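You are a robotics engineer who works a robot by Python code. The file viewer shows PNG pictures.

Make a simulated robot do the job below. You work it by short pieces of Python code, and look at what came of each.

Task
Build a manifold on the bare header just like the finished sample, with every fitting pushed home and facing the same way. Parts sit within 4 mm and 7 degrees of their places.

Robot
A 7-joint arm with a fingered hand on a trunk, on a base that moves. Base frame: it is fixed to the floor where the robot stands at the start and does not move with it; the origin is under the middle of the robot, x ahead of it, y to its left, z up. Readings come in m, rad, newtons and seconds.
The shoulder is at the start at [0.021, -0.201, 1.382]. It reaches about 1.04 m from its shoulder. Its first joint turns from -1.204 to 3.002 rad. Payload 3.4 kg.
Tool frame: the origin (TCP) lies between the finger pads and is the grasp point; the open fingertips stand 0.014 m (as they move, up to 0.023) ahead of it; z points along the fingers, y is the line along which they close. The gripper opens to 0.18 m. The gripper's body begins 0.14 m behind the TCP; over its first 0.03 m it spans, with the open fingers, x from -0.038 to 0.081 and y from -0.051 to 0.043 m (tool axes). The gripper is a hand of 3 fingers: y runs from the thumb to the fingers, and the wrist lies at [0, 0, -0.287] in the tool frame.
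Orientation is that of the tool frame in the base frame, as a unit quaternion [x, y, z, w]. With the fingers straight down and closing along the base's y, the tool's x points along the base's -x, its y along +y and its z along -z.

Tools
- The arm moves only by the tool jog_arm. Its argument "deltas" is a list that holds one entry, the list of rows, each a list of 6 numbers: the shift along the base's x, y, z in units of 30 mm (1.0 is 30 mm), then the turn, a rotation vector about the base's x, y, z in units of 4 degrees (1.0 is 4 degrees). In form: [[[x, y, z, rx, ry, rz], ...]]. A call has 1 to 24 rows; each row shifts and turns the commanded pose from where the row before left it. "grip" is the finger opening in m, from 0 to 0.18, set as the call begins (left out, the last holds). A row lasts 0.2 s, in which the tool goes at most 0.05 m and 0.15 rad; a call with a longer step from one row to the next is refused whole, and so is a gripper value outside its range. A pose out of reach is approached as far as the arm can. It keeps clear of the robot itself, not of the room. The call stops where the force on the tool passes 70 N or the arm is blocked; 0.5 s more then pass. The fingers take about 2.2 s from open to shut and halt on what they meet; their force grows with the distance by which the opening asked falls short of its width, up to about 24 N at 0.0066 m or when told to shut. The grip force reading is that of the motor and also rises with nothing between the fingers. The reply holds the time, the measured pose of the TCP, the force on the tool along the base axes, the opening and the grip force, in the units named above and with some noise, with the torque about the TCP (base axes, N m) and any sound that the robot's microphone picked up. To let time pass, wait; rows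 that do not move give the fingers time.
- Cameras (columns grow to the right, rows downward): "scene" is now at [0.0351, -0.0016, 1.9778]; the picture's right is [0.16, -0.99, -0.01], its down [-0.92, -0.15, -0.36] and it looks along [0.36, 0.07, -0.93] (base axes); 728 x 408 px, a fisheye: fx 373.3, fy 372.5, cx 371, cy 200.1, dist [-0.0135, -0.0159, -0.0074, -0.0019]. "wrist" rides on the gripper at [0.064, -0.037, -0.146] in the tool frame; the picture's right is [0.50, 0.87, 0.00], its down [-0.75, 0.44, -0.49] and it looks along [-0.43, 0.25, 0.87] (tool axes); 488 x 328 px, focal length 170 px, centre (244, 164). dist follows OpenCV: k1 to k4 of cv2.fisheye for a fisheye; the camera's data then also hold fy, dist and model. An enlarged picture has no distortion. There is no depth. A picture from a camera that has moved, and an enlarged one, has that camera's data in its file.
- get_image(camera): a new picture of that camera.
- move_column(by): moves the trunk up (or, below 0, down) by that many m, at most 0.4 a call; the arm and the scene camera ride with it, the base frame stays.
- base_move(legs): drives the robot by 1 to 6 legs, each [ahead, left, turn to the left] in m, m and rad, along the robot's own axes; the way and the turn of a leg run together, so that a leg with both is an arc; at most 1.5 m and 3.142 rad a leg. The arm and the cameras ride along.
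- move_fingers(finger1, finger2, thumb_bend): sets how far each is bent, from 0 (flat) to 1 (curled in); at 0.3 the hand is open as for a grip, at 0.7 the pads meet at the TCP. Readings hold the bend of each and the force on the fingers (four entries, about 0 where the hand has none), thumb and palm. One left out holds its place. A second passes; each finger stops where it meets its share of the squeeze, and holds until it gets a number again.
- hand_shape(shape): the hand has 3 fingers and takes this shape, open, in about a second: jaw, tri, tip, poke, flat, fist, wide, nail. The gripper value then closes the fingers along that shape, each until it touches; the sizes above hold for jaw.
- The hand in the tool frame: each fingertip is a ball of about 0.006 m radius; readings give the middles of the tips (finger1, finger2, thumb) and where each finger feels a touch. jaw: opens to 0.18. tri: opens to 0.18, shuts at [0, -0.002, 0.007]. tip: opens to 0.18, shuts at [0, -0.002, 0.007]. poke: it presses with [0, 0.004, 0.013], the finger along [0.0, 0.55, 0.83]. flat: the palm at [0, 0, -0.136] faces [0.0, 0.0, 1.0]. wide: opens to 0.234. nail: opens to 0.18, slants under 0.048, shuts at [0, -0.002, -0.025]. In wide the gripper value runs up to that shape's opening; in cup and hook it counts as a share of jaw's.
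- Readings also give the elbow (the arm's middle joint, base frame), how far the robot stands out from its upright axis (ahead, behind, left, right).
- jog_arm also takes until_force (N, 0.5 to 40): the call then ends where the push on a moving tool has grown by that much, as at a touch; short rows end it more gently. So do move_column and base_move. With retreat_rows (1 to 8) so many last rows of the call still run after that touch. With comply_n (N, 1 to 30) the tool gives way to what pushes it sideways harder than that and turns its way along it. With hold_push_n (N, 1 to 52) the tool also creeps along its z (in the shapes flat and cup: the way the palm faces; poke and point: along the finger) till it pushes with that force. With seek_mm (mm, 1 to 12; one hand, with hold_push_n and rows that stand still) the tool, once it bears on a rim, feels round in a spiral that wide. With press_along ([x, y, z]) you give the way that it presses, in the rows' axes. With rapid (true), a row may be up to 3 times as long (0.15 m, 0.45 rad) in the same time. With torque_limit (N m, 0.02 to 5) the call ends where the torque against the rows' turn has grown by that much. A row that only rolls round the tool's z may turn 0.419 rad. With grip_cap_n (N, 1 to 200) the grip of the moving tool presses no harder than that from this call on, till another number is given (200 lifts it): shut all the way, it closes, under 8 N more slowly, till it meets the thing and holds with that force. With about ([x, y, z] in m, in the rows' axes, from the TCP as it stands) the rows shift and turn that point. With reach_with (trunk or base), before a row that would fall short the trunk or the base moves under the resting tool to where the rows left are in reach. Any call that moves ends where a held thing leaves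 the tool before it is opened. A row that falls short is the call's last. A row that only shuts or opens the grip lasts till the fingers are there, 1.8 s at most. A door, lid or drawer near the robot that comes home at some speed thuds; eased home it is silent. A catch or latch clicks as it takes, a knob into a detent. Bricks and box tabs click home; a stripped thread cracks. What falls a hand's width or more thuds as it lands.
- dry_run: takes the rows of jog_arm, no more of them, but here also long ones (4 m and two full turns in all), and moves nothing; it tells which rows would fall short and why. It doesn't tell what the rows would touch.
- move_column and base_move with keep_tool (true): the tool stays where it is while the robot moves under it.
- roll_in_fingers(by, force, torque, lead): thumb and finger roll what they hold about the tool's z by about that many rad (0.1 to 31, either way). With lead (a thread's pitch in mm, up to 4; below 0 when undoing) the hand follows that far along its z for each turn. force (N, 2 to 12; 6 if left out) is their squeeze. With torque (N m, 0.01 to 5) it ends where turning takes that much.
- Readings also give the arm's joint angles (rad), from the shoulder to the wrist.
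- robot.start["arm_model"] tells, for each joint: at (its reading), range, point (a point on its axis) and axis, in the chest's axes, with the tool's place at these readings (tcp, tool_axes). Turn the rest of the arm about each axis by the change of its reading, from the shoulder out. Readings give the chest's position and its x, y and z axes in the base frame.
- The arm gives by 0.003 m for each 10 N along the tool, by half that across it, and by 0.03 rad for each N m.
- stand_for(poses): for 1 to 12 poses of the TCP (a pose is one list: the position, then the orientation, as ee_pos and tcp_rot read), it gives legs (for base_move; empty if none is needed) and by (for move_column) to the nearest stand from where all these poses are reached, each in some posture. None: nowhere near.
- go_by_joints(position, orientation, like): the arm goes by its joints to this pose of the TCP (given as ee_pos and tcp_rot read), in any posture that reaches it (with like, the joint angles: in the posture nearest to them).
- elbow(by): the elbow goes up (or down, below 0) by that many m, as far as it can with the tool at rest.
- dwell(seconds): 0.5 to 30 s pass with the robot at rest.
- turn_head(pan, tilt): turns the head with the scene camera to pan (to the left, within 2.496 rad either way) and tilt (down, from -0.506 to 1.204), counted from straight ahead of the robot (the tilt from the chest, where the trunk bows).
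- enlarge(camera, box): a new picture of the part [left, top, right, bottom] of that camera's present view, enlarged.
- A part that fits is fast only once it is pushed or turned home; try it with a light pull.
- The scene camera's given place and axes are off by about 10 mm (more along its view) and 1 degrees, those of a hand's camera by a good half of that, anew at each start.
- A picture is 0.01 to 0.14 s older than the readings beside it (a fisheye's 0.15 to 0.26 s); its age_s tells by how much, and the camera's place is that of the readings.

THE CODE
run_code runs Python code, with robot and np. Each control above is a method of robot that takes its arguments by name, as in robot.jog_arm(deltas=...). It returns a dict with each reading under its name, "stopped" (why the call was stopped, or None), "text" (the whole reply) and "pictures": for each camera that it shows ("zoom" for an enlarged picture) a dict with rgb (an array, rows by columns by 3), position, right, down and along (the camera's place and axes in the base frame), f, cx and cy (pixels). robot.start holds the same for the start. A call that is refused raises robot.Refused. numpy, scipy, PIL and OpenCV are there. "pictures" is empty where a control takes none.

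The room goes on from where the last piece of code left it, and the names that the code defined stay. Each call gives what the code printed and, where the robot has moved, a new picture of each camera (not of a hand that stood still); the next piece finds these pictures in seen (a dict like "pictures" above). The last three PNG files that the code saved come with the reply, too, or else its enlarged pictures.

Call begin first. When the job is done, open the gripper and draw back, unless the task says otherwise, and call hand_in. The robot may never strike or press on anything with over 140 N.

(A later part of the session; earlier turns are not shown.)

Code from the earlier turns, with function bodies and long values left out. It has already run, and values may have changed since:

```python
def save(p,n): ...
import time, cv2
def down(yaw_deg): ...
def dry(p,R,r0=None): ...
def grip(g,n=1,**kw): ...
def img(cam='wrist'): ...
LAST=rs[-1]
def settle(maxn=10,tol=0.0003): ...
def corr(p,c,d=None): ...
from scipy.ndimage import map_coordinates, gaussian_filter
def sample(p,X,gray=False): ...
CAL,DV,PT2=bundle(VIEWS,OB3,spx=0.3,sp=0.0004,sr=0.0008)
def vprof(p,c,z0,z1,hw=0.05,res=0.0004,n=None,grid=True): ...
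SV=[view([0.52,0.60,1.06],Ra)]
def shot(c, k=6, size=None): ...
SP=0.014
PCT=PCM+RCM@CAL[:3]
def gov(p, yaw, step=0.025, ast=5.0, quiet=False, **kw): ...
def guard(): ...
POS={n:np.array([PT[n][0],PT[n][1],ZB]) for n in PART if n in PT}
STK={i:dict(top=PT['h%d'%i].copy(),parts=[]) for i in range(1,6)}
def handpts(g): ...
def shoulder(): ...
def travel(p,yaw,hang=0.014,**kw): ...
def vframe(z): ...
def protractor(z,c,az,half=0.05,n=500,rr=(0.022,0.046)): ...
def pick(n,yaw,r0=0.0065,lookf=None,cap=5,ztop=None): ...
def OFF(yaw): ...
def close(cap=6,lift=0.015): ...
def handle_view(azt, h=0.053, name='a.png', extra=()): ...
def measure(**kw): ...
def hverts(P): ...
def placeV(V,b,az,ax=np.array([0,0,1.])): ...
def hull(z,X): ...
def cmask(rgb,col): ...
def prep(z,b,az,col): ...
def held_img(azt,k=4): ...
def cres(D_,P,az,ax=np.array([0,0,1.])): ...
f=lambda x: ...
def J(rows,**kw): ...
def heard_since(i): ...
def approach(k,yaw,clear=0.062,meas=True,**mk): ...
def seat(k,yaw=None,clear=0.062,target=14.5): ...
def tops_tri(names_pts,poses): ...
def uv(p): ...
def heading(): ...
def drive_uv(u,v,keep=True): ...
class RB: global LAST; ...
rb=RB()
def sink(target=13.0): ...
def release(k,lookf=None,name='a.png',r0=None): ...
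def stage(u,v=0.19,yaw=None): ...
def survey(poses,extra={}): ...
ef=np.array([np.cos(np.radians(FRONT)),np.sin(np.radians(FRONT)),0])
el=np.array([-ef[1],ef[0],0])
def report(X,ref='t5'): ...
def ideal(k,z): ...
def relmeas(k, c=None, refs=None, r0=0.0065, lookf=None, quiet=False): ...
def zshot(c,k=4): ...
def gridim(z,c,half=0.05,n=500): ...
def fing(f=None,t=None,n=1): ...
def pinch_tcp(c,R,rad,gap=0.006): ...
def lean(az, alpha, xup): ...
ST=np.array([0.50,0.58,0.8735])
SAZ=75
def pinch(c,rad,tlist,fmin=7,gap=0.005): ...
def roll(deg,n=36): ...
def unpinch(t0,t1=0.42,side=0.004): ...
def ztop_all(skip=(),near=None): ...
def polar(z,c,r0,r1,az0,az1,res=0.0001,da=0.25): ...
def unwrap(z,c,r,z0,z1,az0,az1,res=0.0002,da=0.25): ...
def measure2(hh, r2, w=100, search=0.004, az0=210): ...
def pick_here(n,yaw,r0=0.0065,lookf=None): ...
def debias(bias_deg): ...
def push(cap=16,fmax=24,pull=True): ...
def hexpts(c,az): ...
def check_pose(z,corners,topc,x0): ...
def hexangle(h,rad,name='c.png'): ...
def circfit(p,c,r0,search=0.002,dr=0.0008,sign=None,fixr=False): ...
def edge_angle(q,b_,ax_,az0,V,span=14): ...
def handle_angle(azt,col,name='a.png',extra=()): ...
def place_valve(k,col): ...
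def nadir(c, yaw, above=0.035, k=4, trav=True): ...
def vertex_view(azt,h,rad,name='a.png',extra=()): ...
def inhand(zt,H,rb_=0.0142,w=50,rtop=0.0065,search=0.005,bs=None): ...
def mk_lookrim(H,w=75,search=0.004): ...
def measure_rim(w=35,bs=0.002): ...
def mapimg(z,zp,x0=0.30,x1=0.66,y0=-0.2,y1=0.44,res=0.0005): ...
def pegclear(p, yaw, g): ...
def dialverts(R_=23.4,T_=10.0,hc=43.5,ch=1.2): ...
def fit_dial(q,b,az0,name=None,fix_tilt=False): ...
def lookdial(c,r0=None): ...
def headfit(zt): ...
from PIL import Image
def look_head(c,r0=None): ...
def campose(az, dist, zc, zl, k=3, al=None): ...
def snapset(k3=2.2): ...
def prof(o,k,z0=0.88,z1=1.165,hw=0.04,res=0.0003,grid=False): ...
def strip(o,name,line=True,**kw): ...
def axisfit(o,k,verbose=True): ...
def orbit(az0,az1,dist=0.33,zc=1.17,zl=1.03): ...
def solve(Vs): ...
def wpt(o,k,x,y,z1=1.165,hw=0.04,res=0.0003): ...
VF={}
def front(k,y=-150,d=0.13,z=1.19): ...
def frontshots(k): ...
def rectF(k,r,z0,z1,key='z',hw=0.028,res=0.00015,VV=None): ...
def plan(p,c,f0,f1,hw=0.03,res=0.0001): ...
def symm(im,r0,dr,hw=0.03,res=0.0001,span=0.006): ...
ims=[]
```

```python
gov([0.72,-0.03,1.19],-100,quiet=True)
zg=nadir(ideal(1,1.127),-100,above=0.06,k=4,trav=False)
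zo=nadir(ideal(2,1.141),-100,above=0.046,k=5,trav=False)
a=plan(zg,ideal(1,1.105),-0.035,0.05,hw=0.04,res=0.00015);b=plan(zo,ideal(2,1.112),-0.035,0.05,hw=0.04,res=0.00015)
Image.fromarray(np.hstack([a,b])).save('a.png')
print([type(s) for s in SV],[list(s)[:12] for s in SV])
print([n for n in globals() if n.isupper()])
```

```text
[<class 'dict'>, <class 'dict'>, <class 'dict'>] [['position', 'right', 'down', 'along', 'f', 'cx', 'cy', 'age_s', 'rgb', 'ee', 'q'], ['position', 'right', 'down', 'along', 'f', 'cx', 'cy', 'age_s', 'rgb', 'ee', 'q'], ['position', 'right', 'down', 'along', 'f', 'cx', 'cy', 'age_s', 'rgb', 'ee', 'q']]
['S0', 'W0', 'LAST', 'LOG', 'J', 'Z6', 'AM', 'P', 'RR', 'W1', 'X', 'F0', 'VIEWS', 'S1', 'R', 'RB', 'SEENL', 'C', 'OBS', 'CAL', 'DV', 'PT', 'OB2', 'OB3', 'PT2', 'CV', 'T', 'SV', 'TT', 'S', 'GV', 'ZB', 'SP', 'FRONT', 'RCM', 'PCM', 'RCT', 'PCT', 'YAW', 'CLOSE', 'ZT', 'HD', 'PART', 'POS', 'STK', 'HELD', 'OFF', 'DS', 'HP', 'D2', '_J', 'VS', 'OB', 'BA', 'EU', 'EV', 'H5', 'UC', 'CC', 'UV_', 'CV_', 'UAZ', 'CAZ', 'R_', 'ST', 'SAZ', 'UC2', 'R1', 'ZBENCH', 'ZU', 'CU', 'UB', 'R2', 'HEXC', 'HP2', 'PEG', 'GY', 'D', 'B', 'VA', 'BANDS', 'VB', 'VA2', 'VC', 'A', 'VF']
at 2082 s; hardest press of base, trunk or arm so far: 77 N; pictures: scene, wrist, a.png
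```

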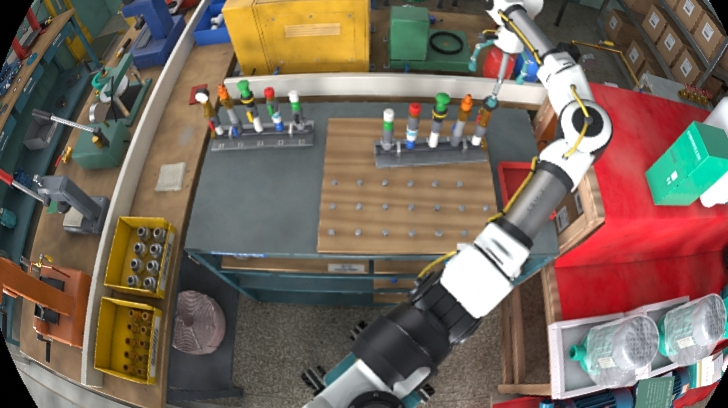

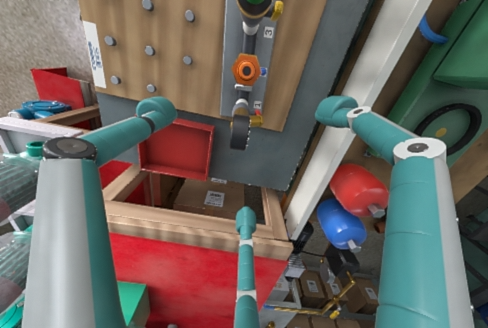

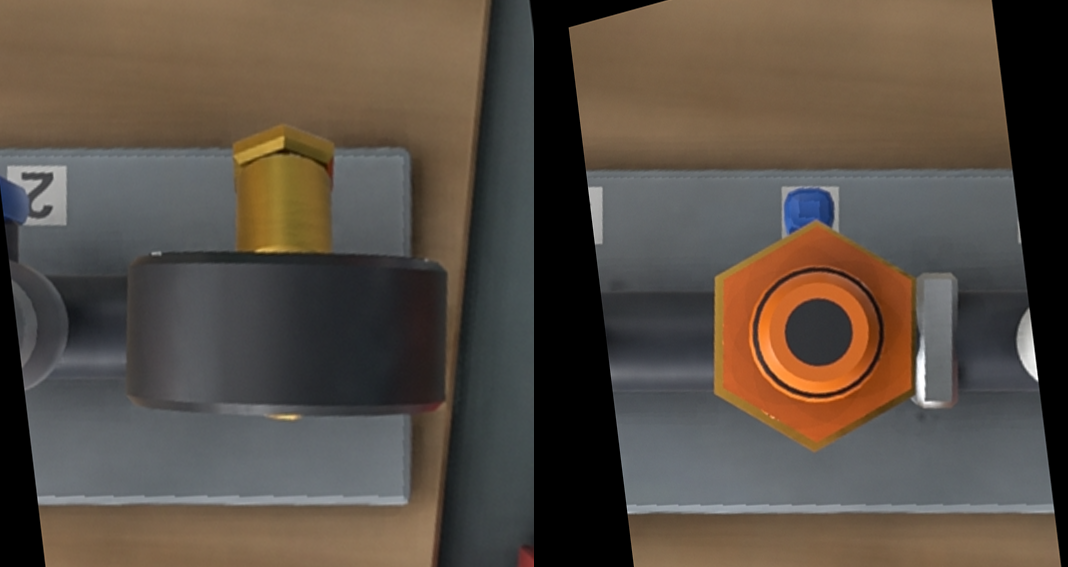

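```python
print(SP if not isinstance(SP,dict) else SP);print(ST);print(SAZ)
for s in SV: print(s['position'],s['along'],s['f'],s['rgb'].shape)
h=max(s['rgb'].shape[0] for s in SV)
Image.fromarray(np.hstack([np.pad(s['rgb'],((0,h-s['rgb'].shape[0]),(0,0),(0,0))) for s in SV])).save('a.png')
```

```text
0.014
[0.5    0.58   0.8735]
75
[0.3784 0.5701 1.1223] [ 0.9157  0.1904 -0.3539] 509.67574856017404 (984, 1464, 3)
[0.3784 0.5701 1.1223] [ 0.9157  0.1904 -0.3539] 1019.3514971203481 (1968, 2928, 3)
[0.5894 0.6143 1.3591] [ 0.4802  0.0988 -0.8716] 679.5676647468988 (1312, 1952, 3)
at 2082 s; hardest press of base, trunk or arm so far: 77 N; pictures: none, as the robot has not moved
```

```python
s=SV[1];im=Image.fromarray(s['rgb']);im.resize((1464,984)).save('b.png')
s=SV[2];im=Image.fromarray(s['rgb']);im.resize((976,656)).save('c.png')
gov([0.64,0.05,1.2],-60,quiet=True);settle()
```

```text
at 2086 s; hardest press of base, trunk or arm so far: 77 N; pictures: scene, wrist, b.png, c.png
```

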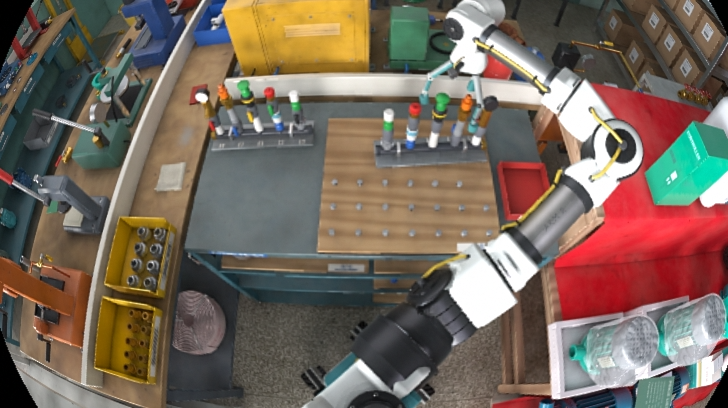

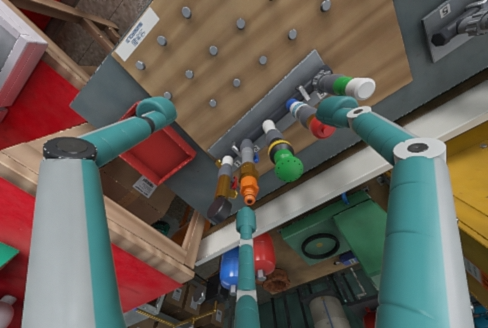

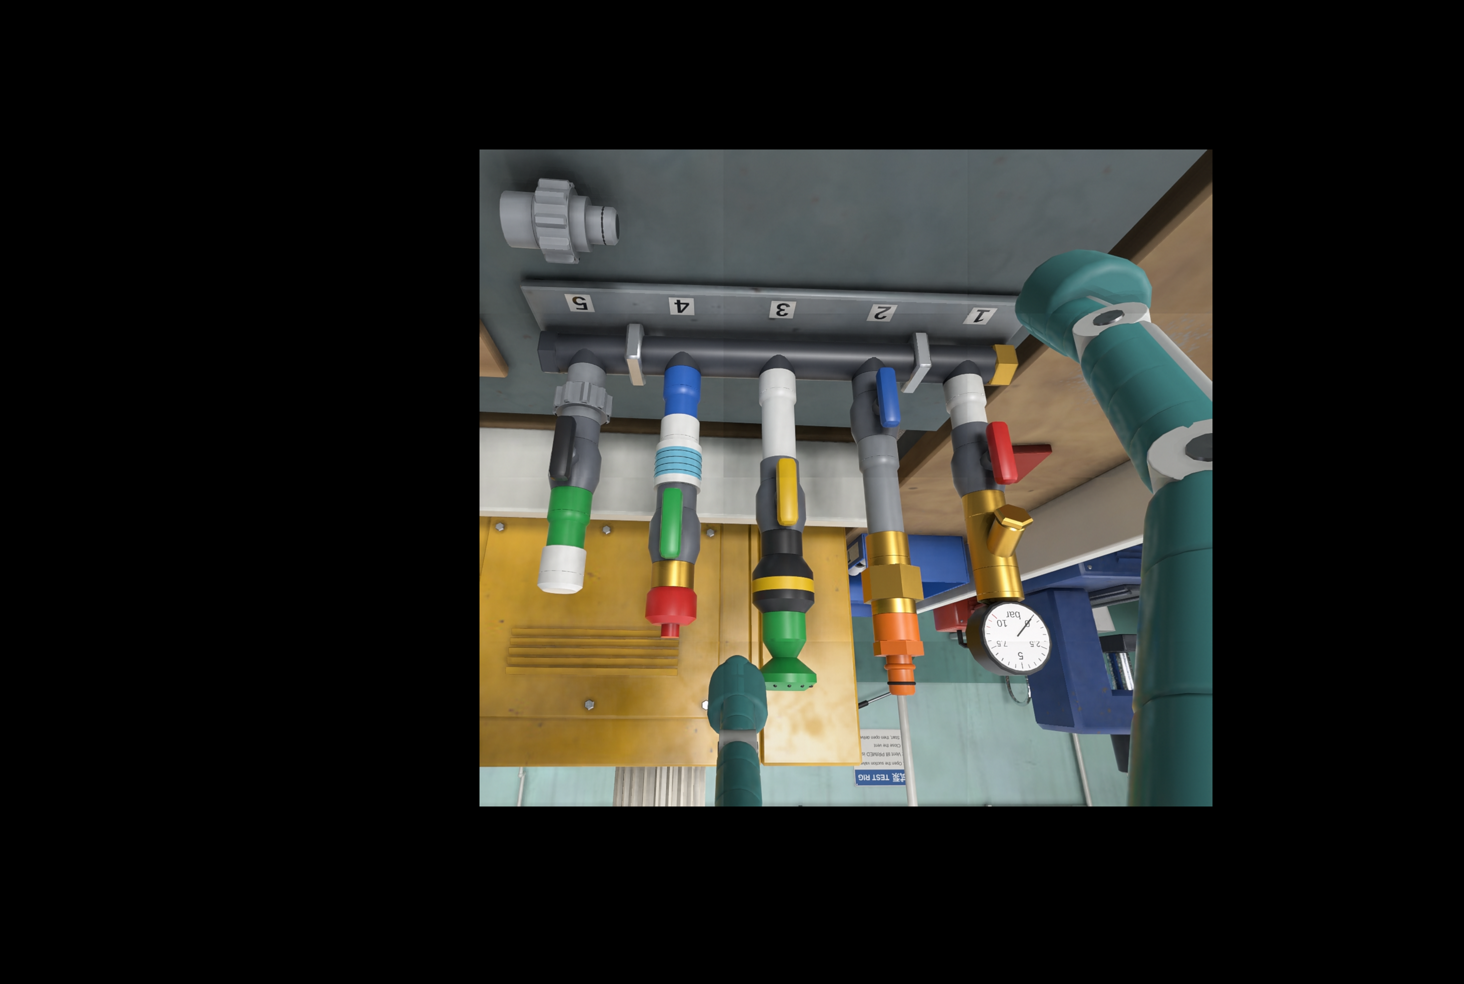

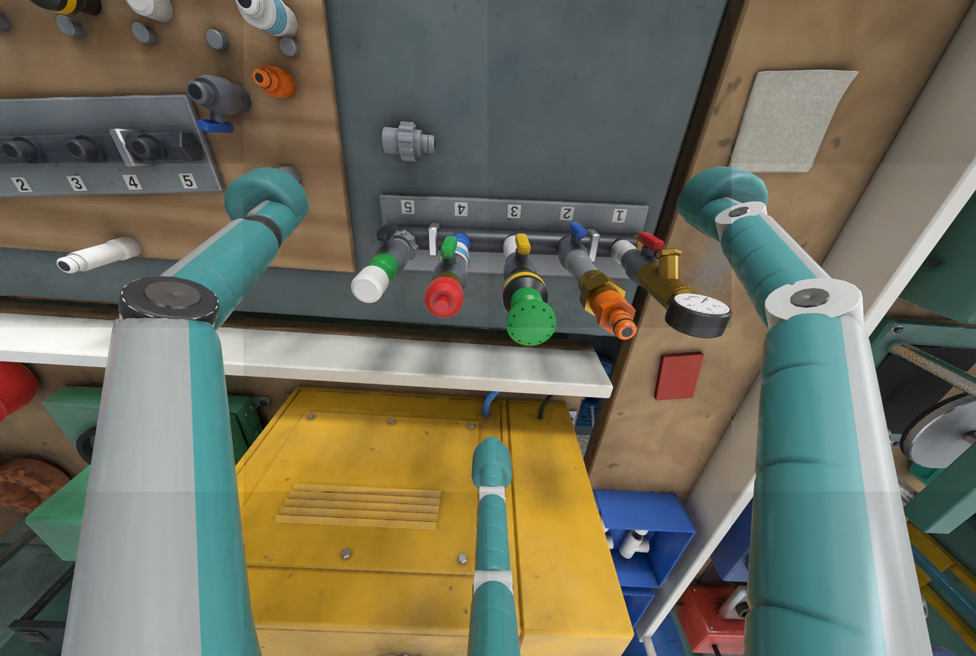

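```python
stage(-0.16,yaw=-50)
grip(0.18,3)
gov([0.46,0.03,1.2],-40,quiet=True);settle();guard()
r=rb.dwell(seconds=3.0) if hasattr(rb,'dwell') else None
print(LAST['ee_pos'],LAST['mean force'],LAST['hardest press of base, trunk or arm so far'],LAST['stops so far'])
z=robot.enlarge(camera='scene',box=[180,30,560,243])['pictures']['zoom'];save(z,'a.png')
z=shot(ideal(3,1.02),2.5);Image.fromarray(z['rgb'][::-1,::-1]).resize((976,656)).save('b.png')
```

```text
base uv [-0.1607  0.187 ] head 51.8 shoulder uv [-0.0029  0.0624] ee [0.5691, 0.1418, 1.1895] elbow [0.2948, -0.1035, 1.4702]
[0.4583, 0.0291, 1.2003] [0.05, -0.08, 0.02] 77 N 1
at 2102 s; hardest press of base, trunk or arm so far: 77 N; pictures: scene, wrist, a.png, b.png
```

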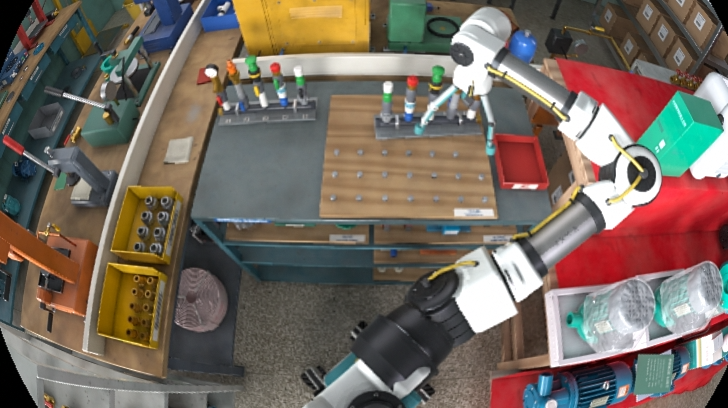

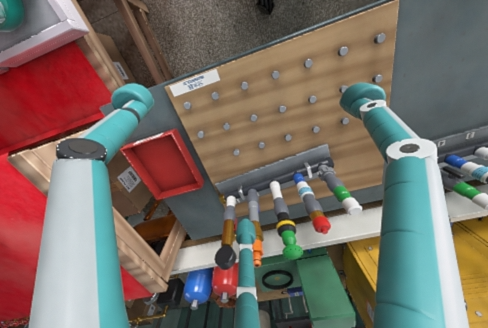

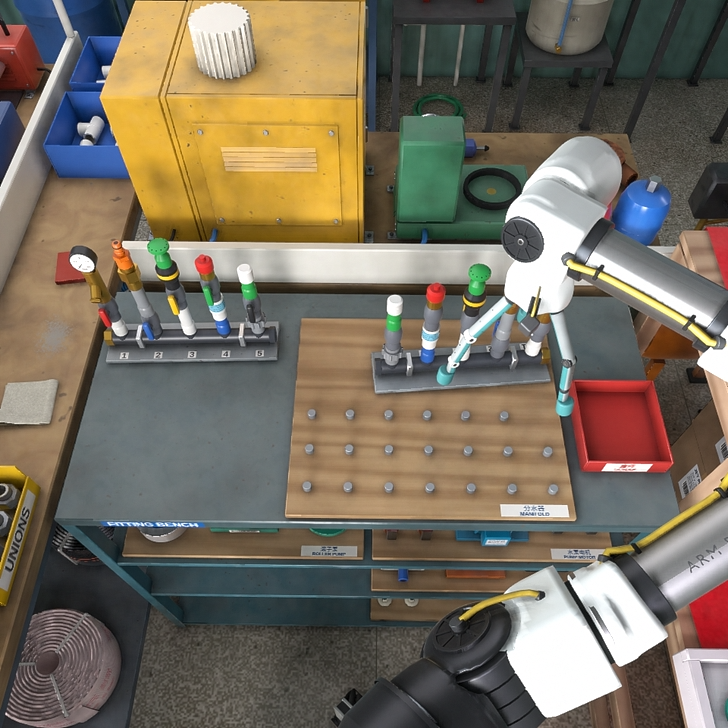

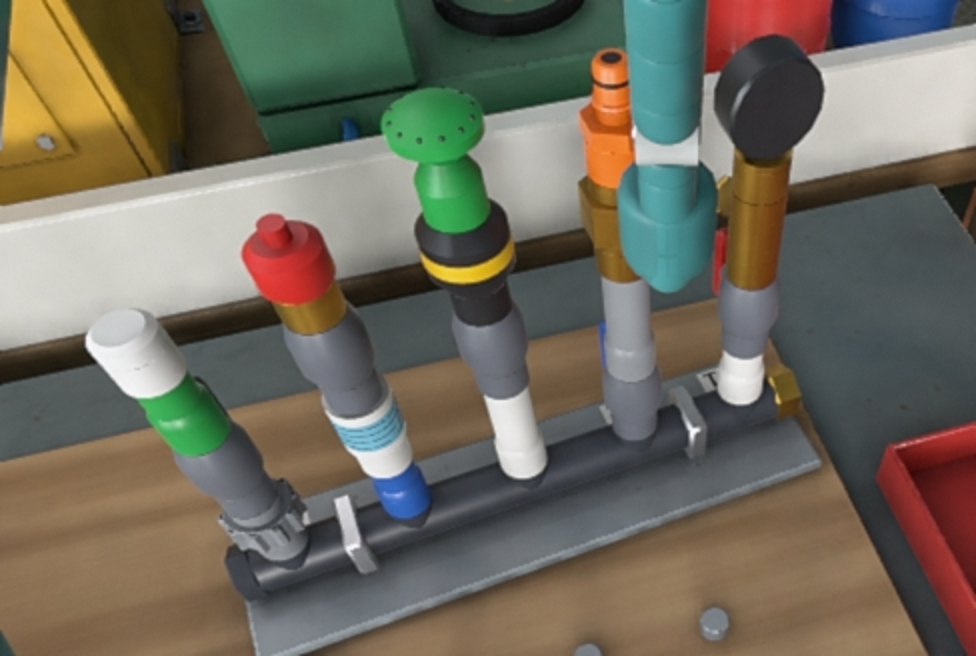

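Request:
hand_in()

```text
Handed in.
```

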